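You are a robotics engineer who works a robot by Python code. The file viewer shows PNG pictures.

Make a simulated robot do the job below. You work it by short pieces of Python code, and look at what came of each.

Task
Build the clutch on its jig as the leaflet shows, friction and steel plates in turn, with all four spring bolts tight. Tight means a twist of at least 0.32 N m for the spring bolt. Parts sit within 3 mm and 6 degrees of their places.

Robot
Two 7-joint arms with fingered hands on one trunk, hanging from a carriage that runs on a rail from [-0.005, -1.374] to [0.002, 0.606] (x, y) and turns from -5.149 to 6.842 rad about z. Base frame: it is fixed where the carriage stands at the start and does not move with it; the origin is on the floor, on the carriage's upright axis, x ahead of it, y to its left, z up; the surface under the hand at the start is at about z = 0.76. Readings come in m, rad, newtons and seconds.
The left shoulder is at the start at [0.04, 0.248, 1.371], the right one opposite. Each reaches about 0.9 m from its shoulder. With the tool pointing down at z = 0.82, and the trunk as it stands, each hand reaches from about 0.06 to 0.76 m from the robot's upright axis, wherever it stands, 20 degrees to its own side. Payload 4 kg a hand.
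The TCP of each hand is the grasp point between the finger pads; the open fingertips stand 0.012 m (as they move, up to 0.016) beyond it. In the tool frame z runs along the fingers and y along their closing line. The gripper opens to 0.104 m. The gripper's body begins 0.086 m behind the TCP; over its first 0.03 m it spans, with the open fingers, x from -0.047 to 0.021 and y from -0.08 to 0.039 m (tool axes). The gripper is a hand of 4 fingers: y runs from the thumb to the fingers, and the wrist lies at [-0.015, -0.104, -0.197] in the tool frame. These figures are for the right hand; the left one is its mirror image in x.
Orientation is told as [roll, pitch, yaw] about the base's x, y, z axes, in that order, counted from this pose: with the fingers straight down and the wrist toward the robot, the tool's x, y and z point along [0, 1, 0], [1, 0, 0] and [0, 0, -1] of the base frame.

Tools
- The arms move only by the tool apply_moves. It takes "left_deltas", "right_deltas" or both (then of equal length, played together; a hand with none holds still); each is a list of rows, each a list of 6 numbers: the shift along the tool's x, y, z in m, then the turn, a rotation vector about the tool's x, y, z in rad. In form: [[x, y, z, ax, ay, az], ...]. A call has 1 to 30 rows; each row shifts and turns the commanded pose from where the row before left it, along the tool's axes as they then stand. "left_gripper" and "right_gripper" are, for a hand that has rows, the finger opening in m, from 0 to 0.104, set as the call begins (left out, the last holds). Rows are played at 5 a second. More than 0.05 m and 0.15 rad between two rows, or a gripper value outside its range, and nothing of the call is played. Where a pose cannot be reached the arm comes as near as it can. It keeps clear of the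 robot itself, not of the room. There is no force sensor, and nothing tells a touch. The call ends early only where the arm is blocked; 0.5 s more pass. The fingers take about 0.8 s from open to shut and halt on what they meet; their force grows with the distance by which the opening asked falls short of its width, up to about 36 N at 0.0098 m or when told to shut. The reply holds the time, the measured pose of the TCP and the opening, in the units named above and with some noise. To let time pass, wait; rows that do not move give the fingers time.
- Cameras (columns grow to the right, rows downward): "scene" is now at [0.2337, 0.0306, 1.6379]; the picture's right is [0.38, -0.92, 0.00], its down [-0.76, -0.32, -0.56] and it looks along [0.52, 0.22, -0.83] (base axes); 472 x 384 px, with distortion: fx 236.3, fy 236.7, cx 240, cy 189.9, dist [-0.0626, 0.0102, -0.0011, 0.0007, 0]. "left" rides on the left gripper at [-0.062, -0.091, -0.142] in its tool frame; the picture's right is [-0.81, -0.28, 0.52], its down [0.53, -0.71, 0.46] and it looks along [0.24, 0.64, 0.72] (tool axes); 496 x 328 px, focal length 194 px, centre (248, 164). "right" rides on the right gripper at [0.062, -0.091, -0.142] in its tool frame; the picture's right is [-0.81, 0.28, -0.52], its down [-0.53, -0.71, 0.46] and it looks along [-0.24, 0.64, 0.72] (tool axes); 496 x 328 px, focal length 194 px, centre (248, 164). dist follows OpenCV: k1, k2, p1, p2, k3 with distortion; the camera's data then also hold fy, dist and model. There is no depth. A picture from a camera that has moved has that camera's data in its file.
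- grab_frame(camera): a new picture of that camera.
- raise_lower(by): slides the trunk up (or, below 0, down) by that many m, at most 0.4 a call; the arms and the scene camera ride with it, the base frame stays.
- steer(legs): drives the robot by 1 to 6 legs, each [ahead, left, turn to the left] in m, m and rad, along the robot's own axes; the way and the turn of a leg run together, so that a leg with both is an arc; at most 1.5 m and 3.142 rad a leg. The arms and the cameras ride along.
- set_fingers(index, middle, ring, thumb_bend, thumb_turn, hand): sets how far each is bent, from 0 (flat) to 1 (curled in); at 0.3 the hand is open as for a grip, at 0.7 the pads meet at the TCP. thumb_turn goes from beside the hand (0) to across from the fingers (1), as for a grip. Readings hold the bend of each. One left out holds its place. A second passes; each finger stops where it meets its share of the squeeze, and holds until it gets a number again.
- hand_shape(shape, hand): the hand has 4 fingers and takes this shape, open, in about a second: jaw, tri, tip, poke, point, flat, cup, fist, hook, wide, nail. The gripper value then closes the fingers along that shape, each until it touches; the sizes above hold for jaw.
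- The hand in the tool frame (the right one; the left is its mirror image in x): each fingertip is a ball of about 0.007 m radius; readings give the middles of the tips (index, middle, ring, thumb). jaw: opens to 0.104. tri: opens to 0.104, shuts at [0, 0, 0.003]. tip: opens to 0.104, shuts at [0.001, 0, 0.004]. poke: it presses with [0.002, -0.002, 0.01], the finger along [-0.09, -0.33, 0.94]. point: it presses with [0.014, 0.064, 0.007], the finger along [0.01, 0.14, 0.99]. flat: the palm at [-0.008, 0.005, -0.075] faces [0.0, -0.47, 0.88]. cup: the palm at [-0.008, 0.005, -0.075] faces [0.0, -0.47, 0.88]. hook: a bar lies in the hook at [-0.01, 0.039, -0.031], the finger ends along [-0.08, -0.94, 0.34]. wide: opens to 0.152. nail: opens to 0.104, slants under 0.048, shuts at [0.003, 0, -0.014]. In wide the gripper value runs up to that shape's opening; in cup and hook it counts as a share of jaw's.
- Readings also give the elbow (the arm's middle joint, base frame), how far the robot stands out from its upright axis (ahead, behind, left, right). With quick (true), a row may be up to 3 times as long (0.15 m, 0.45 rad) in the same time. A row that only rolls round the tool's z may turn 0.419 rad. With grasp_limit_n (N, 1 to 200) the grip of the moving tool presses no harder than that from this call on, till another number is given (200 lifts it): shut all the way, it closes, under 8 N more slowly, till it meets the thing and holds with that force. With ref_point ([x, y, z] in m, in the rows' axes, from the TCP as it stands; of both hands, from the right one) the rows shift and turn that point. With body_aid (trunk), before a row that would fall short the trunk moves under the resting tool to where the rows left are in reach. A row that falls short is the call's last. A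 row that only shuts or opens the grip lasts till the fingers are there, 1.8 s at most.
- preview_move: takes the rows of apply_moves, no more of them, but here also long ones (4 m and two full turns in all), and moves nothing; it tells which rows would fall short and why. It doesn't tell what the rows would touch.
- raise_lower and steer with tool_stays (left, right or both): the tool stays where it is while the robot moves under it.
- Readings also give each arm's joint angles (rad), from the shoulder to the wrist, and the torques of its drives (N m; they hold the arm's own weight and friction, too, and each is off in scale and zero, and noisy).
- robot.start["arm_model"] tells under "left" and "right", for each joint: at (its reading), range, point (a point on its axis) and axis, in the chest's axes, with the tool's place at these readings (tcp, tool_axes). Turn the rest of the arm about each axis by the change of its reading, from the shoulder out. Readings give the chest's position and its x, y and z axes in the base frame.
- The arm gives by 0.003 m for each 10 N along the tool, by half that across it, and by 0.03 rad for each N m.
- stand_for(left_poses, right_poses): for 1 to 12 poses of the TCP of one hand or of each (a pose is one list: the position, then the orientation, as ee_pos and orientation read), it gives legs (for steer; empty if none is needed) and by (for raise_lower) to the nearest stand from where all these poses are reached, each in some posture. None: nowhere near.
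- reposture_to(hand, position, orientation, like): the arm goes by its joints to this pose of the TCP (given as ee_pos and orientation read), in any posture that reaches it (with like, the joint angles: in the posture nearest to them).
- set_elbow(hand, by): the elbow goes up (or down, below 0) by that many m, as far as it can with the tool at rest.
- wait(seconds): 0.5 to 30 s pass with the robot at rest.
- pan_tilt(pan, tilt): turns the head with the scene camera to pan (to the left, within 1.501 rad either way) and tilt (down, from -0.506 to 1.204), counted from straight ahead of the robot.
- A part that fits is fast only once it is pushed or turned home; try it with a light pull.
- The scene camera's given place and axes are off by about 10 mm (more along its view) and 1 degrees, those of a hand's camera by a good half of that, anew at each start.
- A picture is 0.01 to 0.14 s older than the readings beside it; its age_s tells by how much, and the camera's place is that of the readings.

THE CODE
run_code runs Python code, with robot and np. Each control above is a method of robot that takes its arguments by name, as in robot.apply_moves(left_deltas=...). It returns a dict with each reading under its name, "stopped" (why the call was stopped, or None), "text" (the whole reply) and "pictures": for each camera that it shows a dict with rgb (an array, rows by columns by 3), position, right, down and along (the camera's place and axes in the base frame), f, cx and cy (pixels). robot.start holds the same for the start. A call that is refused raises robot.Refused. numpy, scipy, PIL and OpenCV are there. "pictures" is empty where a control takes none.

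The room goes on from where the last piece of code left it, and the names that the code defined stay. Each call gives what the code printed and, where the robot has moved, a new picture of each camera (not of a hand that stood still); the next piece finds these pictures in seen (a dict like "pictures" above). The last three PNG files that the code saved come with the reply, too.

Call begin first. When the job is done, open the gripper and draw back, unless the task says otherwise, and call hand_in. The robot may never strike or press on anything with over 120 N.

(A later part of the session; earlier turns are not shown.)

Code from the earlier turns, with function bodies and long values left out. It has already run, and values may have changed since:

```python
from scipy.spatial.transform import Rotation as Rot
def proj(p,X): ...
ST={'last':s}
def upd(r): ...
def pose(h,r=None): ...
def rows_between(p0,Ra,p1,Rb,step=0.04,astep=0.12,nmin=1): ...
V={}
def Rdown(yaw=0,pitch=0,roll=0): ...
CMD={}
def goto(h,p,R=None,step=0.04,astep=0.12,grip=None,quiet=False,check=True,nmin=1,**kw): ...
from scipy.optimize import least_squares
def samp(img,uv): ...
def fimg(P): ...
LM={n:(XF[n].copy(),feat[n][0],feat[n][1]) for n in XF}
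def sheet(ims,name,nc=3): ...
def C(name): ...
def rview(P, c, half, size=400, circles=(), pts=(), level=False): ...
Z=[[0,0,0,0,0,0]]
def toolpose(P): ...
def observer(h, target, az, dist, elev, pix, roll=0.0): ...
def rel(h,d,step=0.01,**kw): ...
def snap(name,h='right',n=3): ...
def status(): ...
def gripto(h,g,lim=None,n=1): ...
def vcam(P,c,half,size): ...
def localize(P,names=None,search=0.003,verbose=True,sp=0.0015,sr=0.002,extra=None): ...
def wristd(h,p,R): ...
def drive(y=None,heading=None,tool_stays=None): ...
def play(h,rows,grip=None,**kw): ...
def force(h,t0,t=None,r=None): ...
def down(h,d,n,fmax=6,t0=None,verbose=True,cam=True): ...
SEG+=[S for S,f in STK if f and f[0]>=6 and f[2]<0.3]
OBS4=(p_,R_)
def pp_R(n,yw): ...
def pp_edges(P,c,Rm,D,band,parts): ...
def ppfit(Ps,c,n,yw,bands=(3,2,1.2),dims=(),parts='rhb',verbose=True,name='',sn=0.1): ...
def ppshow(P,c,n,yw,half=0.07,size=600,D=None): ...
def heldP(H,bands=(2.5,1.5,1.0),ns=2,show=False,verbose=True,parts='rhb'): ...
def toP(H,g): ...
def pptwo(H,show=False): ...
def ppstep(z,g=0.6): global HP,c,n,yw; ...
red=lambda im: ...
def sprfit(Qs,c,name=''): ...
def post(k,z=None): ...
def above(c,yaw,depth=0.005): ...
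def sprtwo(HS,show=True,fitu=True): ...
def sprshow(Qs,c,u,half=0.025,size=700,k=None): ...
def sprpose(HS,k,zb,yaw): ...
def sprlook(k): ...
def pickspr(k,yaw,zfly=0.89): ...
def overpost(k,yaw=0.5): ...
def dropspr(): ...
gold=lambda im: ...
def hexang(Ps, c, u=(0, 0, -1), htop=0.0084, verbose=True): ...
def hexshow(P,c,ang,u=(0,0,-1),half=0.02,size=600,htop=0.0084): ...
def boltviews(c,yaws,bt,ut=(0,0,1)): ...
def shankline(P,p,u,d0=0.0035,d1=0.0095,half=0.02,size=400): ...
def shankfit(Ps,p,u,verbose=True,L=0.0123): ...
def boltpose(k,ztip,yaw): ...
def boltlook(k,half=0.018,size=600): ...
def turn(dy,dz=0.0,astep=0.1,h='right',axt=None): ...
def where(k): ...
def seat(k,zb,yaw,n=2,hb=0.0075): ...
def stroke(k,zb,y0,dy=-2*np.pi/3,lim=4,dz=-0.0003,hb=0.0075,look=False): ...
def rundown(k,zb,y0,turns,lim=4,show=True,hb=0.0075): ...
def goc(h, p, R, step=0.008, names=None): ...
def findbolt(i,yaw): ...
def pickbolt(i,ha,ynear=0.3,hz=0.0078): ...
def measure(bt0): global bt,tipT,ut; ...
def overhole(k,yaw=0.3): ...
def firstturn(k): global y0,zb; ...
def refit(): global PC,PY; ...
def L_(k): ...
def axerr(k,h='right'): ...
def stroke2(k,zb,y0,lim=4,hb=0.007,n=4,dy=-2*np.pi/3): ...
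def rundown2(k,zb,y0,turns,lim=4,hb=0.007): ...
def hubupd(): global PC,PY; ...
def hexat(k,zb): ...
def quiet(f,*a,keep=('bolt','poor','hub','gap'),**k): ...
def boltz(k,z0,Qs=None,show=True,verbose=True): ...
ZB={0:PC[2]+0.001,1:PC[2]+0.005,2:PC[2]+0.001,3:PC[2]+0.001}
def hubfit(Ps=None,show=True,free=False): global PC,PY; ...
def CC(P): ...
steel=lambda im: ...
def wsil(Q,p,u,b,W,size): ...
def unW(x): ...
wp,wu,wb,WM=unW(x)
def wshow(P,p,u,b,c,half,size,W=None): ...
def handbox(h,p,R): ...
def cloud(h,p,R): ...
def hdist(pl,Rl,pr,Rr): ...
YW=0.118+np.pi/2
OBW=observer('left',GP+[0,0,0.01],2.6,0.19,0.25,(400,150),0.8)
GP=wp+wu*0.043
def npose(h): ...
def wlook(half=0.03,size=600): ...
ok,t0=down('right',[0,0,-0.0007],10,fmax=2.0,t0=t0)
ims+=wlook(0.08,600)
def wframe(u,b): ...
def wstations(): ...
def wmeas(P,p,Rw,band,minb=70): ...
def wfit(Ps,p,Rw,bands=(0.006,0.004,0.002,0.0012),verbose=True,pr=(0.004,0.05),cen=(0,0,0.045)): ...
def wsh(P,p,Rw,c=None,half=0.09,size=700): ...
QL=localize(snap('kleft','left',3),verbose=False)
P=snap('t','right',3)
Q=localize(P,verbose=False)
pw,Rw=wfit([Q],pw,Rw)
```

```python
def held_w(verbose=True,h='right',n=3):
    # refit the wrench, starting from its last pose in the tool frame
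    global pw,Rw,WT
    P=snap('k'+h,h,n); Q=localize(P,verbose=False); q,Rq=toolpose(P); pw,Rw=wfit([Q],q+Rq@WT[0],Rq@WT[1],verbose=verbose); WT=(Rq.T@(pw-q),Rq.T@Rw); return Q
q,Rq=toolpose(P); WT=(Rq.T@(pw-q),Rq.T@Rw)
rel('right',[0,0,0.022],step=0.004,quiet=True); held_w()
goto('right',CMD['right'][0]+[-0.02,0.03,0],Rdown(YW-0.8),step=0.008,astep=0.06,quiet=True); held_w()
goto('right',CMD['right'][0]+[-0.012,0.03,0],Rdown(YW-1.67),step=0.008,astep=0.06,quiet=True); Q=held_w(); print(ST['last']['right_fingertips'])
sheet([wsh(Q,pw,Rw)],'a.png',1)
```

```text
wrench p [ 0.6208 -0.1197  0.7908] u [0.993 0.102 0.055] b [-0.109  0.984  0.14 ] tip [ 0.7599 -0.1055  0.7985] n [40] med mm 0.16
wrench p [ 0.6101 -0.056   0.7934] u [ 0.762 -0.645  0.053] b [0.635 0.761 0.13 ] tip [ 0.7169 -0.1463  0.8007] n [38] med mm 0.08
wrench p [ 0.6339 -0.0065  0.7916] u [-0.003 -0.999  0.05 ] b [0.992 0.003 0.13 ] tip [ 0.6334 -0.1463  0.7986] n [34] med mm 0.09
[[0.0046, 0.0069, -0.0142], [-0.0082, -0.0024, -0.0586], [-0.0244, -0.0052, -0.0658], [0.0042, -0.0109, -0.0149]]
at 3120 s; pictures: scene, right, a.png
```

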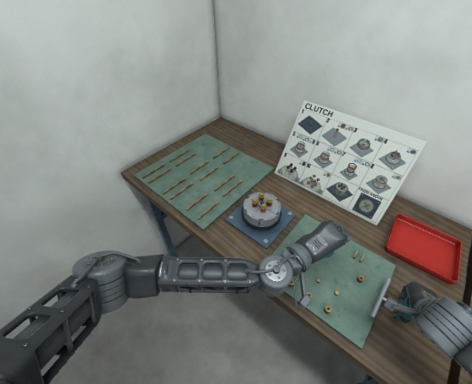

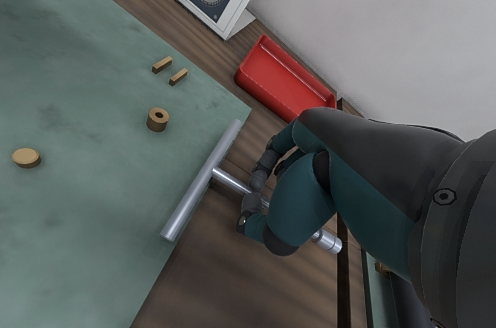

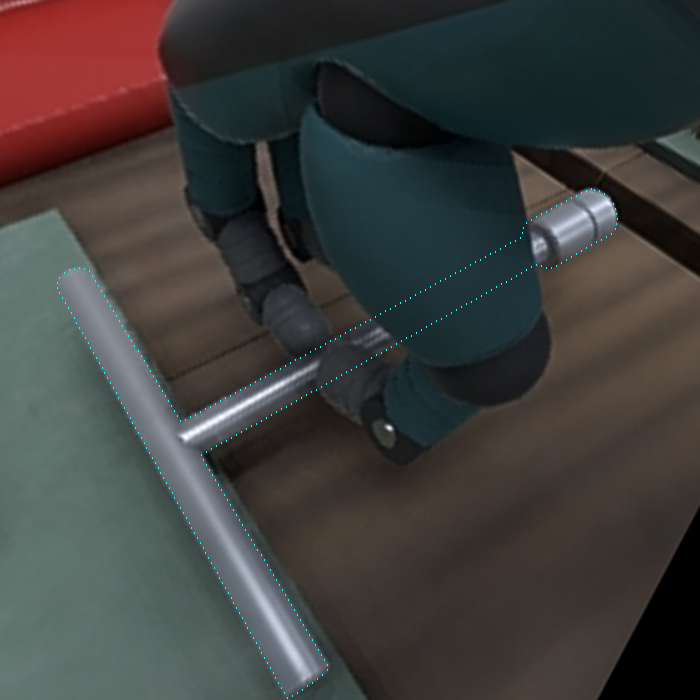

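```python
def wmove(pt,Rt,at=(0,0,0),h='right',step=0.008,astep=0.06,**kw):
    # move so that the wrench point 'at' comes to pt and the wrench takes the attitude Rt
    at=np.array(at,float); dR=Rt@Rw.T; X=pw+Rw@at; q,Rq=toolpose(V['k'+h]); qn=np.array(pt)+dR@(q-X)
    goto(h,CMD[h][0]+qn-q,dR@CMD[h][1],step=step,astep=astep,quiet=True,**kw)
Rt=wframe([0,-1,-0.04],[1,0,0]); wmove([0.634,-0.0495,0.778],Rt,at=(0,0,0.043),step=0.004); Q=held_w()
t0=np.array(ST['last']['right_joint torques']); ok,t0=down('right',[0,0,-0.001],10,fmax=2.2,t0=t0); Q=held_w()
sheet([wsh(Q,pw,Rw)],'a.png',1)
```

```text
wrench p [ 0.634  -0.0065  0.78  ] u [ 0.    -0.999 -0.039] b [1.    0.    0.008] tip [ 0.6341 -0.1464  0.7744] n [39] med mm 0.02
  cmd z 0.7668 at [ 0.6357 -0.0535  0.7669] F [-0.1  0.3  0.1]
  cmd z 0.7658 at [ 0.636  -0.0531  0.7661] F [-1.1 -0.2  1.1]
  cmd z 0.7648 at [ 0.6359 -0.053   0.7655] F [-0.9 -0.2  1.1]
  cmd z 0.7638 at [ 0.6358 -0.0531  0.7639] F [-0.5 -0.1  0.8]
  cmd z 0.7628 at [ 0.6357 -0.0535  0.7625] F [-0.8 -0.1  0.9]
  cmd z 0.7618 at [ 0.6353 -0.0535  0.7613] F [-0.9 -0.1  0.9]
  cmd z 0.7608 at [ 0.6352 -0.0534  0.7609] F [-1.1 -0.3  1.5]
  cmd z 0.7598 at [ 0.6352 -0.0535  0.7602] F [-1.3 -0.1  1.9]
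  cmd z 0.7588 at [ 0.6352 -0.0534  0.76  ] F [-1.8 -0.2  3.7]
  contact
wrench p [ 0.6332 -0.0073  0.7727] u [ 0.002 -0.999 -0.034] b [1.    0.002 0.008] tip [ 0.6334 -0.1472  0.7679] n [39] med mm 0.08
at 3127 s; pictures: scene, right, a.png
```

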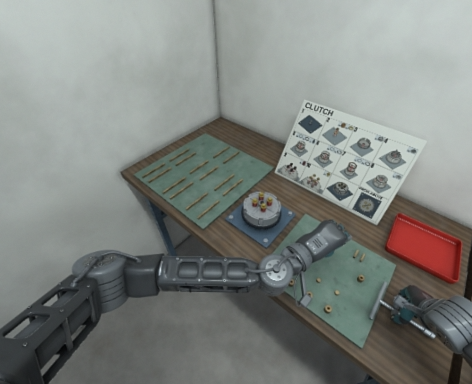

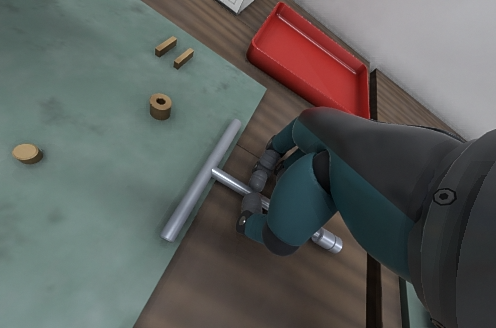

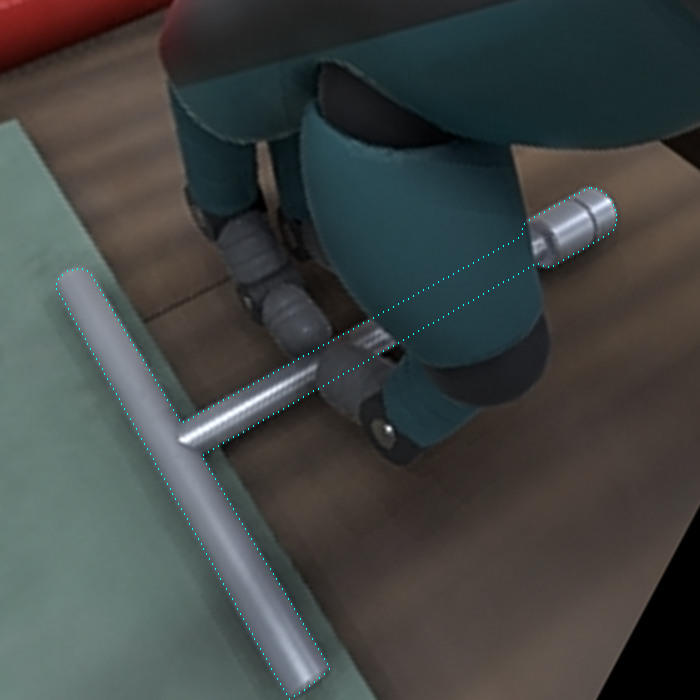

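```python
rel('right',[0,0,0.0012],quiet=True); play('right',Z*3,grip=0.024,grasp_limit_n=200); rel('right',[0,0,0.045],step=0.008,quiet=True)
for sh in ('jaw','tri'):
    upd(robot.hand_shape(shape=sh,hand='right'))
    for g in (0.022,0.009):
        r=play('right',Z*2,grip=g,grasp_limit_n=200); print(sh,g,r['right_finger_gap'],r['right_fingertips'])
play('right',Z*2,grip=0.024)
P=snap('kright','right',4); Q=localize(P,verbose=False); pw,Rw=wfit([Q],pw,Rw)
GP=pw+Rw[:,2]*0.04
for az in (1.5,1.7,1.9):
    O=observer('left',GP+[0,0,0.01],az,0.19,0.3,(400,150),0.8); X,w,c=handbox('left',*O); print(az,O[0].round(3),X[:,2].min().round(3),w.round(2),c.round(2),round(wristd('left',*O),3),round(hdist(*O,GP,Rdown(0)),3))
```

```text
jaw 0.022 0.0211 [[0.0067, 0.0185, 0.0039], [-0.0103, 0.0182, 0.0033], [-0.0261, 0.0189, 0.0013], [-0.0008, -0.0183, 0.0027]]
jaw 0.009 0.0078 [[0.0055, 0.0092, 0.0029], [-0.011, 0.0094, 0.0032], [-0.0274, 0.0122, 0.001], [0.0005, -0.0065, 0.0003]]
tri 0.022 0.0219 [[0.0092, 0.0185, 0.0041], [-0.0089, 0.0174, 0.0043], [-0.0249, -0.0071, -0.0552], [-0.0003, -0.0189, 0.0031]]
tri 0.009 0.0096 [[0.0096, 0.0118, 0.0034], [-0.0087, 0.0121, 0.0054], [-0.0249, -0.0071, -0.0552], [-0.0001, -0.0109, 0.0031]]
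wrench p [ 0.6331 -0.0074  0.7722] u [ 0.001 -0.999 -0.034] b [1.    0.001 0.018] tip [ 0.6333 -0.1473  0.7675] n [41] med mm 0.01
1.5 [ 0.743 -0.018  0.844] 0.802 [0.7  0.2  0.88] [0.65 0.13 0.84] 0.757 0.018
1.7 [0.735 0.003 0.844] 0.802 [0.65 0.21 0.88] [0.61 0.13 0.84] 0.709 0.02
1.9 [0.723 0.023 0.844] 0.802 [0.6  0.21 0.88] [0.57 0.12 0.84] 0.662 0.022
at 3140 s; pictures: scene, right
```

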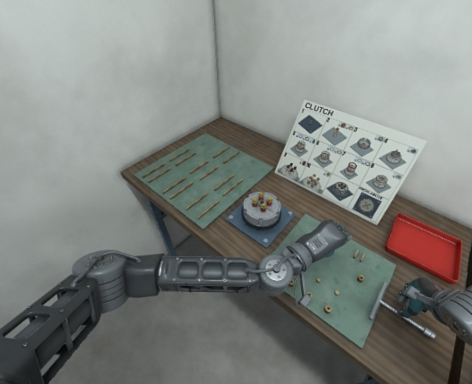

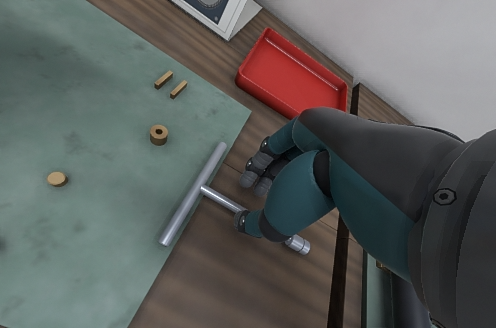

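```python
def wsee(h='right',verbose=False,n=3):
    # refit a wrench that lies or stands still
    global pw,Rw,WT
    P=snap('k'+h,h,n); Q=localize(P,verbose=False); q,Rq=toolpose(P); pw,Rw=wfit([Q],pw,Rw,verbose=verbose); WT=(Rq.T@(pw-q),Rq.T@Rw); return Q
def wservo(Rtw,at,pt,off=(0,0,0),n=3,tol=0.0004,h='right',gain=0.8,step=0.006):
    # bring the tool to where the wrench's axes read Rtw and its point 'at' reads pt (tool frame), plus off (base frame)
    out=[]
    for i in range(n+1):
        Q=wsee(h); q,Rq=toolpose(V['k'+h]); Rd=Rw@Rtw.T; qd=pw+Rw@np.array(at,float)-Rd@np.array(pt,float)+off
        e=qd-q; a=Rot.from_matrix(Rd@Rq.T).as_rotvec(); out.append(f"{(e*1000).round(1)} {(a*1000).round(0)}")
        if i==n or (np.abs(e).max()<tol and np.abs(a).max()<0.012): break
        assert np.linalg.norm(e)<0.06 and np.abs(a).max()<0.35,out
        g=1 if np.linalg.norm(e)>0.003 else gain
        goto(h,CMD[h][0]+e*g,Rot.from_rotvec(a*g*(np.abs(a).max()>0.008)).as_matrix()@CMD[h][1],step=step,astep=0.06,quiet=True,check=False)
    print('wservo',' -> '.join(out)); return Q
SHG=wframe([-1,0,0],[0,1,0])
wservo(SHG,(0,0,0.042),(0,0,0.0036),off=[0,0,0.016],n=2); Q=wservo(SHG,(0,0,0.042),(0,0,0.0036),off=[0,0,0.003],n=2,step=0.004); Q=wservo(SHG,(0,0,0.042),(0,0,0.0036),n=3)
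t0=np.array(ST['last']['right_joint torques']); ims=[wsh(Q,pw,Rw,half=0.07,size=600)]
gripto('right',0.0,9,n=5); Q=held_w(); ims.append(wsh(Q,pw,Rw,half=0.07,size=600)); print(WT[0]*1000)
rel('right',[0,0,0.008],step=0.002,quiet=True); Q=held_w(); ims.append(wsh(Q,pw,Rw,half=0.07,size=600)); print(WT[0]*1000,force('right',t0),ST['last']['right_fingertips'])
for i in range(2): upd(robot.wait(seconds=3)); Q=held_w(); print(WT[0]*1000)
sheet(ims,'a.png',3)
```

```text
wservo [ -1.7   4.  -14.4] [ -60. -141.  -21.] -> [ 0.7 -0.4 -1.5] [-9. 38. -5.] -> [-1.   0.2 -0.4] [  2. -22.  -3.]
wservo [ -1.    0.2 -13.4] [  3. -28.  -3.] -> [ 1.4 -0.7  0.8] [-5. 35.  2.] -> [-0.2 -0.7 -0.7] [-6. -3.  3.]
wservo [-0.3 -0.7 -3.6] [ -5. -12.   4.] -> [0.2 0.8 1. ] [ 2.  1. -6.] -> [0.3 0.3 0.3] [ 1. 16. -6.] -> [ 0.1  0.1 -0.1] [ 7. -1.  4.]
t=3147.6 grip right 0.0 -> gap 0.0057 tips [[0.0093, 0.0079, 0.0023], [-0.0087, 0.0078, 0.0043], [-0.024, -0.0059, -0.065], [-0.0002, -0.0105, 0.0033]]
wrench p [ 0.6328 -0.0077  0.771 ] u [-0.008 -1.    -0.028] b [ 1.    -0.008 -0.006] tip [ 0.6317 -0.1477  0.7671] n [40] med mm 0.04
[42.05630558 -1.42524304  3.60078894]
wrench p [ 0.6349 -0.0078  0.7806] u [-0.042 -0.997 -0.062] b [ 0.998 -0.04  -0.041] tip [ 0.6289 -0.1474  0.7719] n [39] med mm 0.06
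[42.06047603  0.20670431  2.73120432] [-0.0778514  -0.10411103 -1.90553734] [[0.0094, 0.0087, 0.0039], [-0.0087, 0.0078, 0.0043], [-0.0253, -0.004, -0.0665], [-0.0002, -0.0105, 0.0033]]
wrench p [ 0.6353 -0.0079  0.7794] u [-0.066 -0.998 -0.026] b [ 0.996 -0.064 -0.057] tip [ 0.6261 -0.1476  0.7757] n [40] med mm 0.05
[42.42792579  1.12821296  4.183364  ]
wrench p [ 0.635  -0.008   0.7787] u [-0.071 -0.997 -0.003] b [ 0.997 -0.071 -0.035] tip [ 0.625  -0.1477  0.7782] n [40] med mm 0.07
[42.28858538  0.80486546  4.80440376]
at 3155 s; pictures: scene, right, a.png
```

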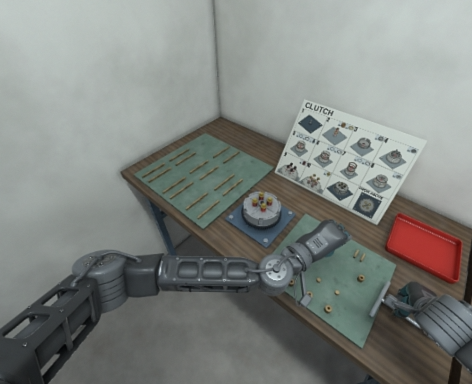

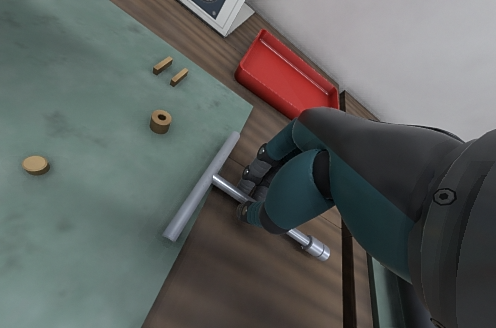

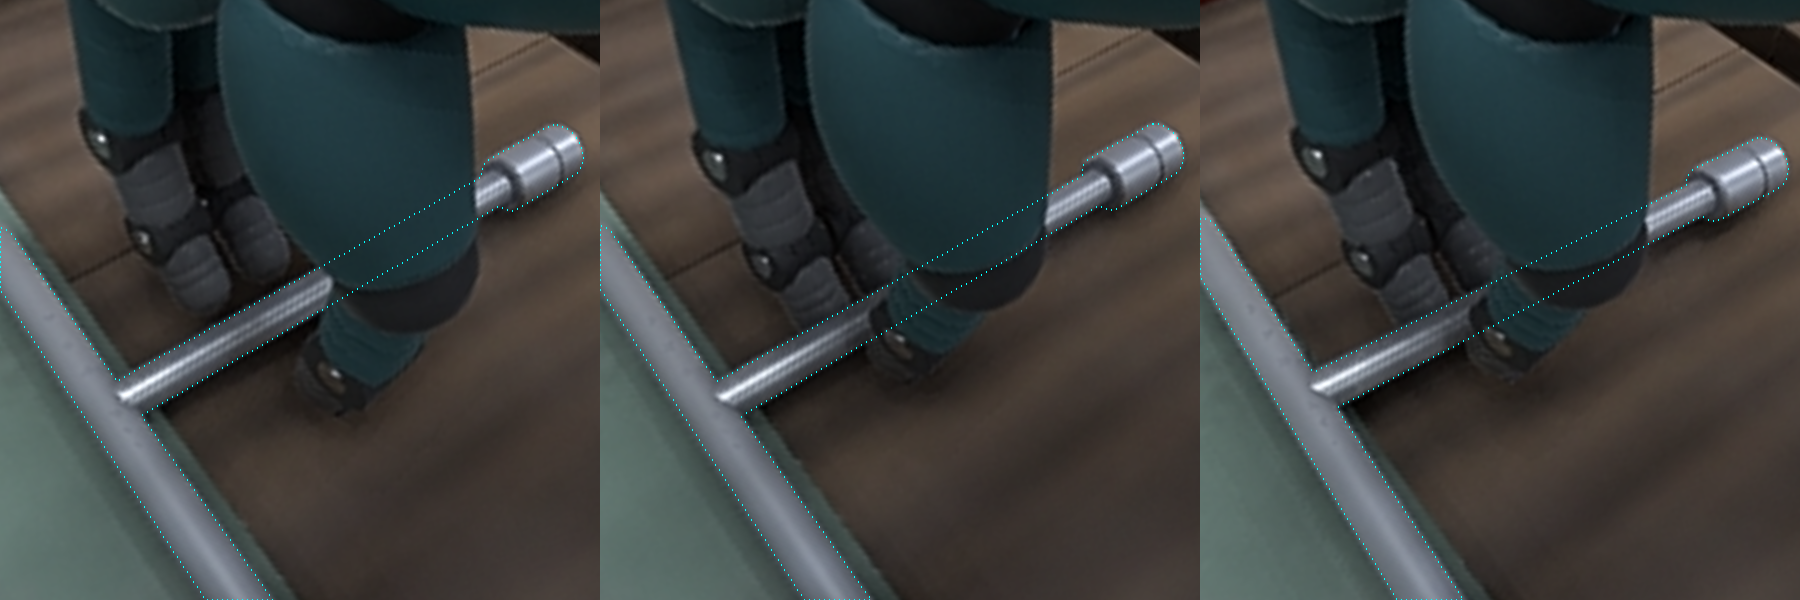

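```python
def wt(): print('t',ST['last']['time_s'],'grip pt',((WT[0]+WT[1][:,2]*0.042)*1000).round(1),'u',WT[1][:,2].round(3),'b',WT[1][:,0].round(3),'tips',[ST['last']['right_fingertips'][i] for i in (0,1,3)])
for i in range(4): upd(robot.wait(seconds=4)); Q=held_w(False); wt()
```

```text
t 3158.9 grip pt [ 0.4 -1.9  4.1] u [-0.998 -0.066 -0.018] b [-0.067  0.998  0.013] tips [[0.0094, 0.0087, 0.0039], [-0.0084, 0.0069, 0.0033], [0.0014, -0.0122, 0.0033]]
t 3162.9 grip pt [ 0.4 -1.9  4.1] u [-0.998 -0.066 -0.019] b [-0.066  0.998  0.008] tips [[0.0094, 0.0087, 0.0039], [-0.0084, 0.0069, 0.0033], [0.0014, -0.0122, 0.0033]]
t 3166.9 grip pt [ 0.3 -1.8  4.3] u [-0.998 -0.066 -0.019] b [-0.066  0.998  0.006] tips [[0.0094, 0.0087, 0.0039], [-0.0084, 0.0069, 0.0033], [0.0014, -0.0122, 0.0033]]
t 3170.9 grip pt [ 0.3 -1.8  4.2] u [-0.998 -0.067 -0.019] b [-0.067  0.998  0.007] tips [[0.0094, 0.0087, 0.0039], [-0.0084, 0.0069, 0.0033], [0.0014, -0.0122, 0.0033]]
at 3171 s; pictures: scene
```

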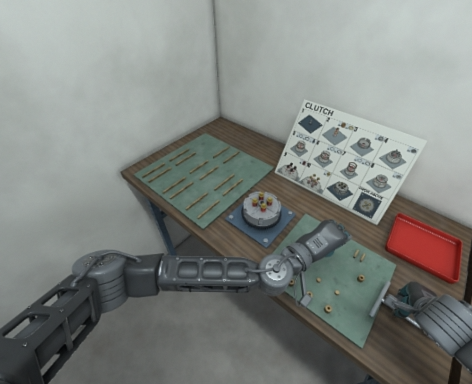

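```python
goto('left',[0.68,0.38,0.98],Rot.from_rotvec([0,0,0.3]).as_matrix()@OBS4[1],quiet=False)
def wup(yaw): return wframe([0,0,-1],[np.cos(yaw),np.sin(yaw),0])
Q=held_w(); R1=Rw.copy(); R2=wup(-0.35); dv=Rot.from_matrix(R2@R1.T).as_rotvec()
for f in (0.1,0.35,0.65,1.0):
    Rt=Rot.from_rotvec(dv*f).as_matrix()@R1; z=0.80-Rt[2,2]*0.098
    wmove([0.635,-0.04+0.03*f,z],Rt,at=(0,0,0.042),step=0.012,astep=0.07); Q=held_w(); wt()
status(); print(ST['last']['right_joints'] if 'right_joints' in ST['last'] else [k for k in ST['last']]); sheet([wsh(Q,pw,Rw,half=0.1)],'a.png',1)
```

```text
t=3172.7 left [0.6796, 0.3769, 0.9793] [0.194, -0.681, -0.858] gap 0.0002 err mm [-0.4 -3.1 -0.7] mrad [-1.  5.  1.]
wrench p [ 0.6345 -0.0086  0.7799] u [-0.058 -0.998 -0.023] b [ 0.998 -0.059  0.031] tip [ 0.6263 -0.1483  0.7766] n [40] med mm 0.06
wrench p [0.6392 0.005  0.8246] u [-0.079 -0.981 -0.178] b [ 0.991 -0.097  0.093] tip [ 0.6281 -0.1323  0.7997] n [40] med mm 0.2
t 3174.0 grip pt [ 0.4 -1.5  3.6] u [-0.998 -0.058  0.007] b [-0.058  0.993 -0.1  ] tips [[0.007, 0.0102, 0.0037], [-0.0082, 0.0077, 0.004], [-0.0013, -0.0129, 0.0025]]
wrench p [0.6378 0.0037 0.8755] u [-0.086 -0.834 -0.545] b [ 0.991 -0.128  0.04 ] tip [ 0.6258 -0.1131  0.7991] n [41] med mm 0.12
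t 3175.6 grip pt [ 0.2 -2.   2.7] u [-0.999 -0.048  0.022] b [-0.049  0.998 -0.049] tips [[0.0085, 0.0075, 0.004], [-0.0082, 0.0077, 0.004], [-0.0013, -0.0129, 0.0025]]
wrench p [ 0.6359 -0.0055  0.9254] u [-0.069 -0.465 -0.883] b [ 0.967 -0.25   0.056] tip [ 0.6262 -0.0706  0.8018] n [40] med mm 0.09
t 3177.4 grip pt [ 1.3 -3.3 -2.9] u [-0.996 -0.05   0.073] b [-0.053  0.998 -0.045] tips [[0.0085, 0.0075, 0.004], [-0.0082, 0.0077, 0.004], [-0.0002, -0.0106, 0.003]]
wrench p [ 0.6383 -0.0009  0.9382] u [-0.017 -0.058 -0.998] b [ 0.93  -0.367  0.006] tip [ 0.6359 -0.009   0.7984] n [40] med mm 0.03
t 3179.5 grip pt [ 0.2 -2.5  3.2] u [-0.999 -0.05   0.015] b [-0.051  0.996 -0.069] tips [[0.0085, 0.0075, 0.004], [-0.0082, 0.0077, 0.004], [-0.0002, -0.0106, 0.003]]
robot [0.0003, 0.0519, 0.204] chest [0.001, 0.0494, 1.1187] out [0.758, 0.094, 0.537, 0.554] elbows [0.1804, 0.5646, 1.1124] [0.2086, -0.3888, 0.8927] stopped None
['stopped', 'text', 'time_s', 'left_ee_pos', 'left_orientation', 'left_finger_gap', 'left_shape', 'left_bend', 'left_fingertips', 'left_joint angles', 'left_joint torques', 'left_elbow', 'right_ee_pos', 'right_orientation', 'right_finger_gap', 'right_shape', 'right_bend', 'right_fingertips', 'right_joint angles', 'right_joint torques', 'right_elbow', "right joints allow a turn about the tool's z of", 'trunk travel left (down, up)', 'robot x, y, heading', 'stands out', 'chest position', 'chest axes', 'head pan, tilt', 'pictures']
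at 3180 s; pictures: scene, right, left, a.png
```

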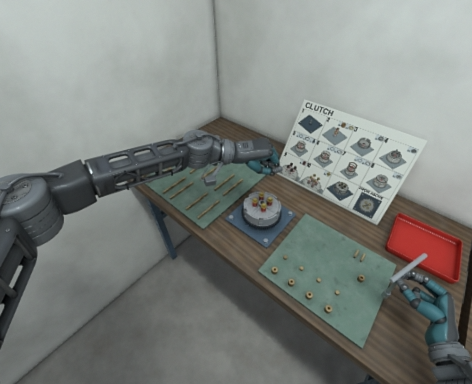

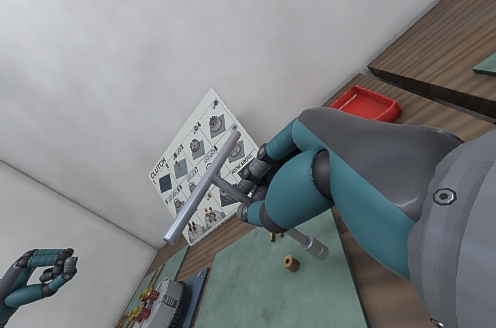

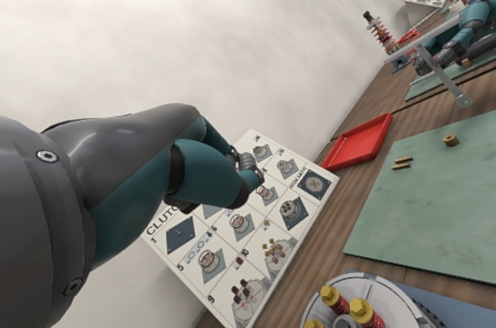

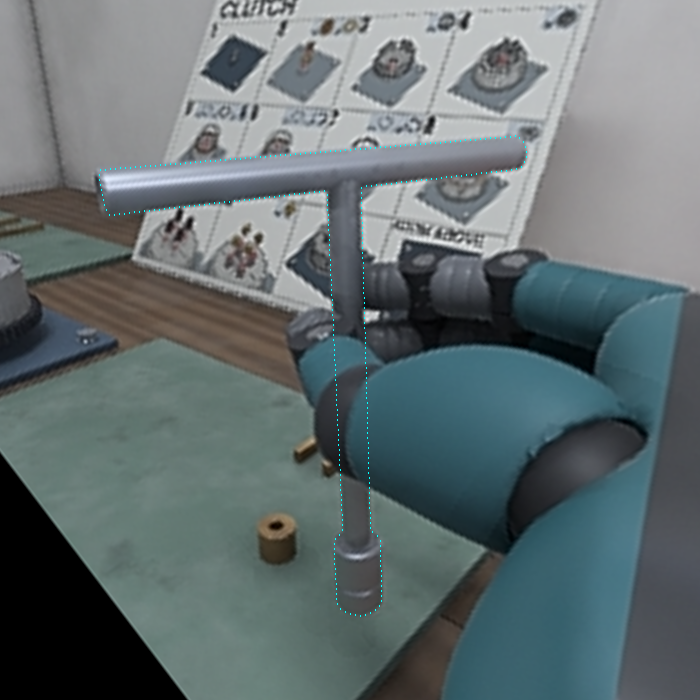

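```python
drive(y=0.25); drive(heading=-0.10); drive(y=0.412); Q=held_w(); wt()
goto('left',OBS4[0]+[-0.01,0.04,0.04],OBS4[1],quiet=True); goto('left',*OBS4); status()
wmove([0.635,0.27,0.90],wup(-0.5),at=(0,0,0.14),step=0.015); Q=held_w()
wmove([0.64,0.44,0.965],wup(-0.5),at=(0,0,0.14),step=0.015); Q=held_w(); wt()
QL=localize(snap('kleft','left',4),verbose=False); print(V['kleft']['position'],V['kright']['nlm'])
sheet([wsh(QL,pw,Rw,c=pw+Rw[:,2]*0.135,half=0.02),wsh(QL,pw,Rw,half=0.1)],'a.png',2)
```

```text
t=3181.7 left: [0.6819, 0.5676, 0.9797] [0.196, -0.684, -0.864] gap 0.0002 | right: [0.6398, 0.1819, 0.896] [1.498, -0.052, -0.309] gap 0.0042 stopped: None
robot [-0.001, 0.2395, 0.199] chest [0.0015, 0.2415, 1.1181] out [0.758, 0.094, 0.537, 0.553] elbows [0.1874, 0.7577, 1.1135] [0.2066, -0.1964, 0.893] stopped None
t=3183.9 left: [0.7463, 0.3533, 0.9798] [0.194, -0.683, -1.161] gap 0.0002 | right: [0.5938, -0.0016, 0.898] [1.496, -0.05, -0.605] gap 0.0042 stopped: None
robot [0.0009, 0.2413, -0.1] chest [0.001, 0.2418, 1.1175] out [0.758, 0.094, 0.537, 0.553] elbows [0.3258, 0.679, 1.1152] [0.0685, -0.2381, 0.8925] stopped None
t=3186.5 left: [0.7471, 0.526, 0.9784] [0.194, -0.683, -1.159] gap 0.0002 | right: [0.594, 0.171, 0.8972] [1.497, -0.053, -0.605] gap 0.0042 stopped: None
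robot [0.0043, 0.4077, -0.1] chest [0.0007, 0.4137, 1.118] out [0.758, 0.094, 0.537, 0.553] elbows [0.3262, 0.8518, 1.1134] [0.0703, -0.0653, 0.8916] stopped None
wrench p [0.5936 0.1765 0.9387] u [-0.033 -0.051 -0.998] b [ 0.785 -0.619  0.006] tip [0.589  0.1694 0.7989] n [38] med mm 0.02
t 3187.0 grip pt [ 0.5 -3.6  1.6] u [-0.999 -0.051  0.012] b [-0.052  0.997 -0.065] tips [[0.0085, 0.0075, 0.004], [-0.0082, 0.0077, 0.004], [-0.0002, -0.0106, 0.003]]
t=3188.8 left [0.7756, 0.47, 0.8826] [0.202, -0.682, -1.166] gap 0.0002 err mm [-0.2 -1.5  1. ] mrad [ 2. -1. -2.]
robot [0.0043, 0.4077, -0.099] chest [0.0006, 0.4141, 1.118] out [0.791, 0.094, 0.47, 0.553] elbows [0.359, 0.7851, 1.0523] [0.07, -0.0655, 0.8933] stopped None
wrench p [0.6373 0.2698 1.0417] u [-0.026 -0.    -1.   ] b [ 0.865 -0.501 -0.022] tip [0.6336 0.2698 0.9018] n [40] med mm 0.08
wrench p [0.6408 0.4404 1.1035] u [-0.012  0.014 -1.   ] b [ 0.847 -0.531 -0.017] tip [0.6391 0.4424 0.9635] n [42] med mm 0.13
t 3194.6 grip pt [ 0.3 -3.8  2.2] u [-0.996 -0.088  0.004] b [-0.087  0.986 -0.139] tips [[0.0085, 0.0075, 0.004], [-0.0095, 0.0071, 0.0028], [0.0008, -0.0111, 0.0027]]
[0.6337 0.5724 0.9224] 4
at 3195 s; pictures: scene, right, left, a.png
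```

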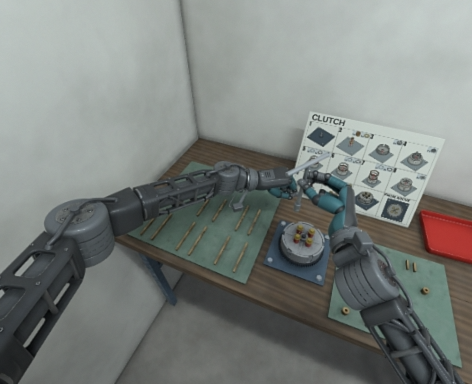

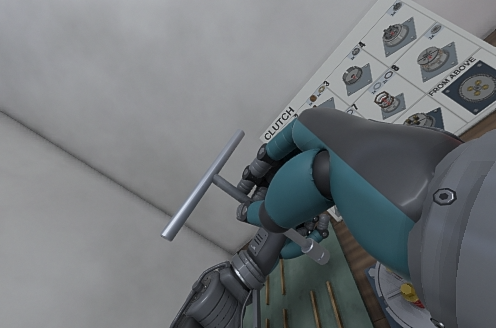

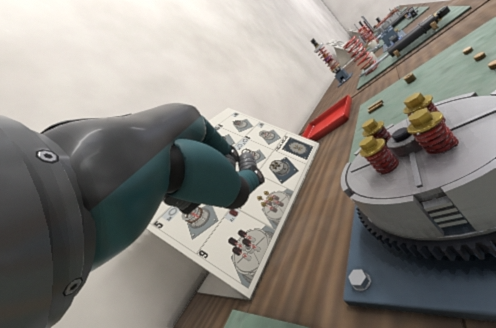

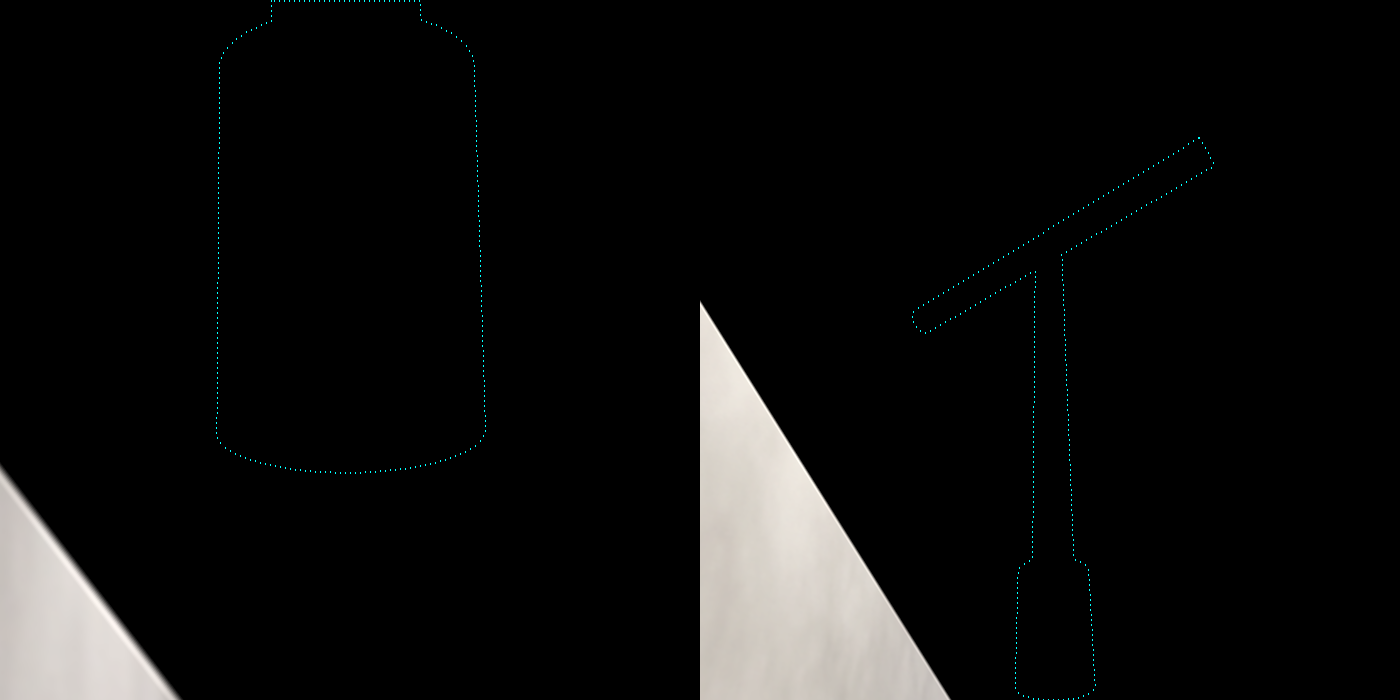

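```python
tipw_=pw+Rw[:,2]*0.14; pr_,Rr_=pose('right')
for az in (1.7,2.1):
 for el in (-0.6,-0.8):
  for roll in (0.3,0.7,1.1):
    O=observer('left',tipw_,az,0.11,el,(400,70),roll); X=cloud('left',*O)
    pv=robot.preview_move(left_deltas=rows_between(*CMD['left'],*O,0.04,0.12)[:30])['text']
    print(az,el,roll,O[0].round(2),'minz',X[:,2].min().round(3),'maxx',X[:,0].max().round(3),'wd',round(wristd('left',*O),3),'hd',round(hdist(*O,pr_,Rr_),3),'dW',np.linalg.norm(X[:,:2]-pw[:2],axis=1).min().round(3),pv[:40])
```

```text
1.7 -0.6 0.3 [0.77 0.42 0.92] minz 0.804 maxx 0.827 wd 0.655 hd 0.084 dW 0.06 every row is in reach
left fingertips at
1.7 -0.6 0.7 [0.78 0.45 0.96] minz 0.819 maxx 0.823 wd 0.639 hd 0.072 dW 0.066 every row is in reach
left fingertips at
1.7 -0.6 1.1 [0.76 0.48 1.01] minz 0.826 maxx 0.802 wd 0.62 hd 0.066 dW 0.065 every row is in reach
left fingertips at
1.7 -0.8 0.3 [0.77 0.41 0.93] minz 0.763 maxx 0.828 wd 0.672 hd 0.083 dW 0.058 every row is in reach
left fingertips at
1.7 -0.8 0.7 [0.78 0.45 0.96] minz 0.776 maxx 0.823 wd 0.656 hd 0.076 dW 0.051 every row is in reach
left fingertips at
1.7 -0.8 1.1 [0.76 0.49 1.  ] minz 0.788 maxx 0.802 wd 0.637 hd 0.075 dW 0.048 every row is in reach
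left fingertips at
2.1 -0.6 0.3 [0.77 0.47 0.92] minz 0.804 maxx 0.815 wd 0.593 hd 0.096 dW 0.061 every row is in reach
left fingertips at
2.1 -0.6 0.7 [0.76 0.5  0.96] minz 0.819 maxx 0.796 wd 0.575 hd 0.092 dW 0.066 every row is in reach
left fingertips at
2.1 -0.6 1.1 [0.74 0.52 1.01] minz 0.826 maxx 0.761 wd 0.555 hd 0.08 dW 0.065 every row is in reach
left fingertips at
2.1 -0.8 0.3 [0.77 0.46 0.93] minz 0.763 maxx 0.818 wd 0.618 hd 0.099 dW 0.058 every row is in reach
left fingertips at
2.1 -0.8 0.7 [0.76 0.5  0.96] minz 0.776 maxx 0.792 wd 0.599 hd 0.095 dW 0.052 every row is in reach
left fingertips at
2.1 -0.8 1.1 [0.74 0.53 1.  ] minz 0.788 maxx 0.763 wd 0.579 hd 0.088 dW 0.048 every row is in reach
left fingertips at
at 3195 s; pictures: scene
```

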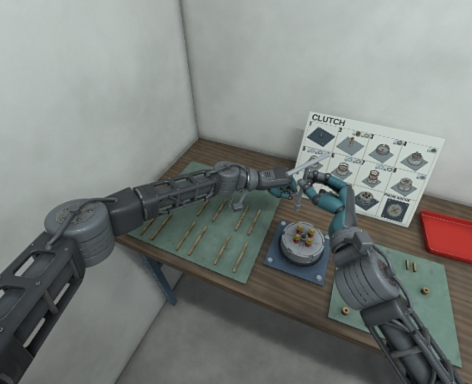

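```python
rel('right',[0,0,0.05],step=0.015,quiet=True); Q=held_w(); tipw_=pw+Rw[:,2]*0.14
O=observer('left',tipw_,2.1,0.105,-0.75,(390,90),0.7); print(cloud('left',*O)[:,2].min())
goto('left',OBS4[0]+[-0.01,0.05,0.06],OBS4[1],quiet=True); goto('left',*O,step=0.02,astep=0.08); status(); upd(robot.wait(seconds=0.5))
PL=snap('kleft','left',6); QL=C(PL) if 'dv' in PL else localize(PL,verbose=False); Q=held_w()
tipw_=pw+Rw[:,2]*0.14
sheet([rview(QL,tipw_,0.018,700),wsh(QL,pw,Rw,c=tipw_,half=0.05)],'a.png',2)
```

```text
wrench p [0.6349 0.437  1.1555] u [-0.029 -0.001 -1.   ] b [ 0.869 -0.495 -0.024] tip [0.6309 0.4369 1.0156] n [42] med mm 0.05
0.8398611199382867
t=3199.9 left [0.7507, 0.4872, 1.0281] [-1.882, -1.336, 1.252] gap 0.0002 err mm [ 1.  -1.6 -1.3] mrad [-3.  4.  4.]
robot [0.0043, 0.4077, -0.099] chest [0.001, 0.4137, 1.1194] out [0.735, 0.094, 0.388, 0.425] elbows [0.2626, 0.7082, 0.8609] [0.2703, 0.035, 0.959] stopped None
wrench p [0.6409 0.4411 1.1546] u [ 0.01  -0.004 -1.   ] b [ 0.852 -0.523  0.011] tip [0.6424 0.4406 1.0146] n [41] med mm 0.09
at 3200 s; pictures: scene, right, left, a.png
```

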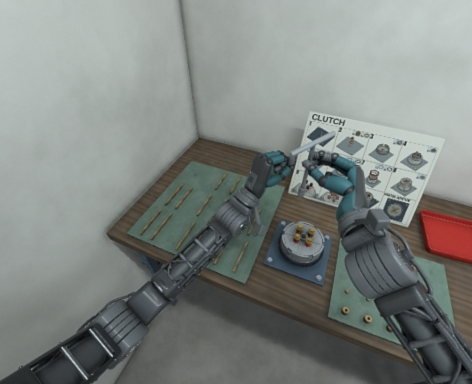

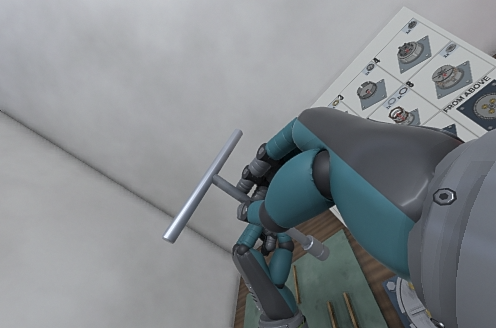

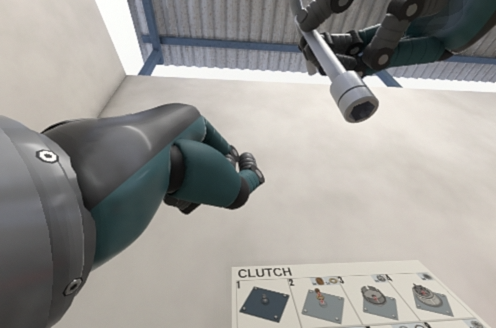

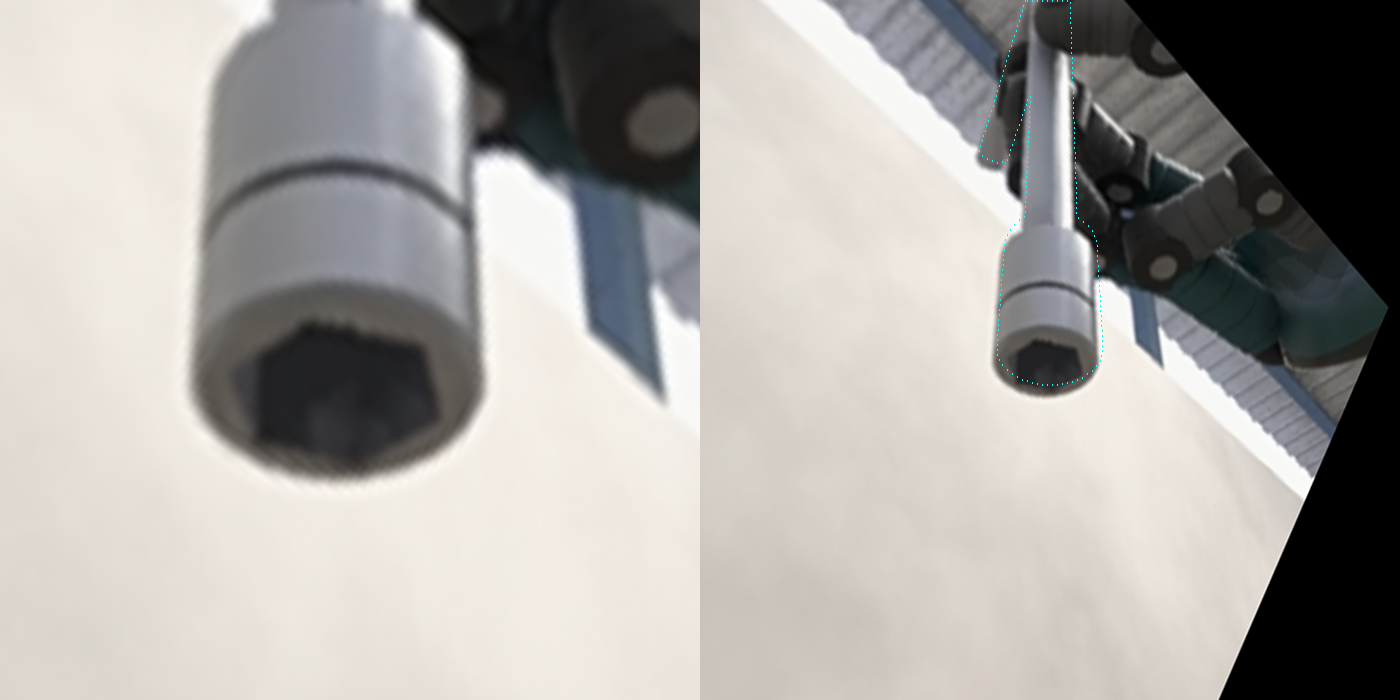

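```python
Qv=vcam(QL,tipw_,0.018,700); vs=np.array([[313,321],[416,339],[443,410],[362,463],[256,443],[228,372]],float)
def backp(Q,uv,X0,n):
    d=Q['along']+Q['right']*(uv[0]-Q['cx'])/Q['f']+Q['down']*(uv[1]-Q['cy'])/Q['f']; return Q['position']+d*((X0-Q['position'])@n)/(d@n)
X=np.array([backp(Qv,v,tipw_-[0,0,0.0015],Rw[:,2]) for v in vs]); D=X-X.mean(0); an=np.arctan2(D[:,1],D[:,0]); ba=np.arctan2(Rw[1,0],Rw[0,0])
print('vertex radius mm',(np.linalg.norm(D,axis=1)*1000).round(2),'vertex angle - bar angle',np.degrees((an-ba)%(np.pi/3)).round(1))
goto('left',OBS4[0]+[-0.01,0.05,0.06],OBS4[1],step=0.02,astep=0.08,quiet=True); goto('left',*OBS4)
wmove([0.655,0.40,0.90],wup(-0.5),at=(0,0,0.14),step=0.015); Q=held_w(); wt()
QL=localize(snap('kleft','left',4),verbose=False); ims=[]; hubfit([QL,Q]); 
HA={k:hexang([QL],post(k,ZB[k])) for k in range(4)}
ims+=[hexshow(QL,post(k,ZB[k]),HA[k],size=450,half=0.015) for k in range(4)]+[wsh(QL,pw,Rw,c=pw+Rw[:,2]*0.135,half=0.03,size=450)]; sheet(ims,'a.png',3)
```

```text
vertex radius mm [5.43 5.69 5.69 5.75 5.84 5.72] vertex angle - bar angle [29.3 26.2 24.6 27.8 28.2 27. ]
t=3204.7 left [0.7743, 0.4711, 0.8818] [0.198, -0.682, -1.164] gap 0.0002 err mm [-1.5 -0.4  0.2] mrad [ 0.  2. -2.]
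wrench p [0.6525 0.3979 1.0392] u [ 0.007  0.038 -0.999] b [ 0.866 -0.5   -0.013] tip [0.6535 0.4032 0.8993] n [39] med mm 0.04
t 3206.9 grip pt [ 0.6 -3.4  1.6] u [-0.997 -0.066  0.036] b [-0.071  0.985 -0.156] tips [[0.0088, 0.0092, 0.0027], [-0.0085, 0.0067, 0.003], [0.0006, -0.0106, 0.0027]]
hub turned deg -0.2 PY -0.1 [0.6649 0.4034 0.8456]
hex [(np.float64(18.5), 26, 0, -0.0006), (np.float64(18.5), 24, 0, -0.0006), (np.float64(18.5), 28, 0, -0.0006)]
hex [(np.float64(19.6), 30, -0.0006, -0.0006), (np.float64(19.6), 32, -0.0006, -0.0006), (np.float64(19.6), 28, -0.0006, -0.0006)]
hex [(np.float64(19.2), 18, 0, -0.0006), (np.float64(19.1), 20, 0, -0.0006), (np.float64(19.1), 16, 0, -0.0006)]
hex [(np.float64(16.2), 24, 0, -0.0006), (np.float64(16.2), 26, 0, -0.0006), (np.float64(16.2), 22, 0, -0.0006)]
at 3207 s; pictures: scene, right, left, a.png
```

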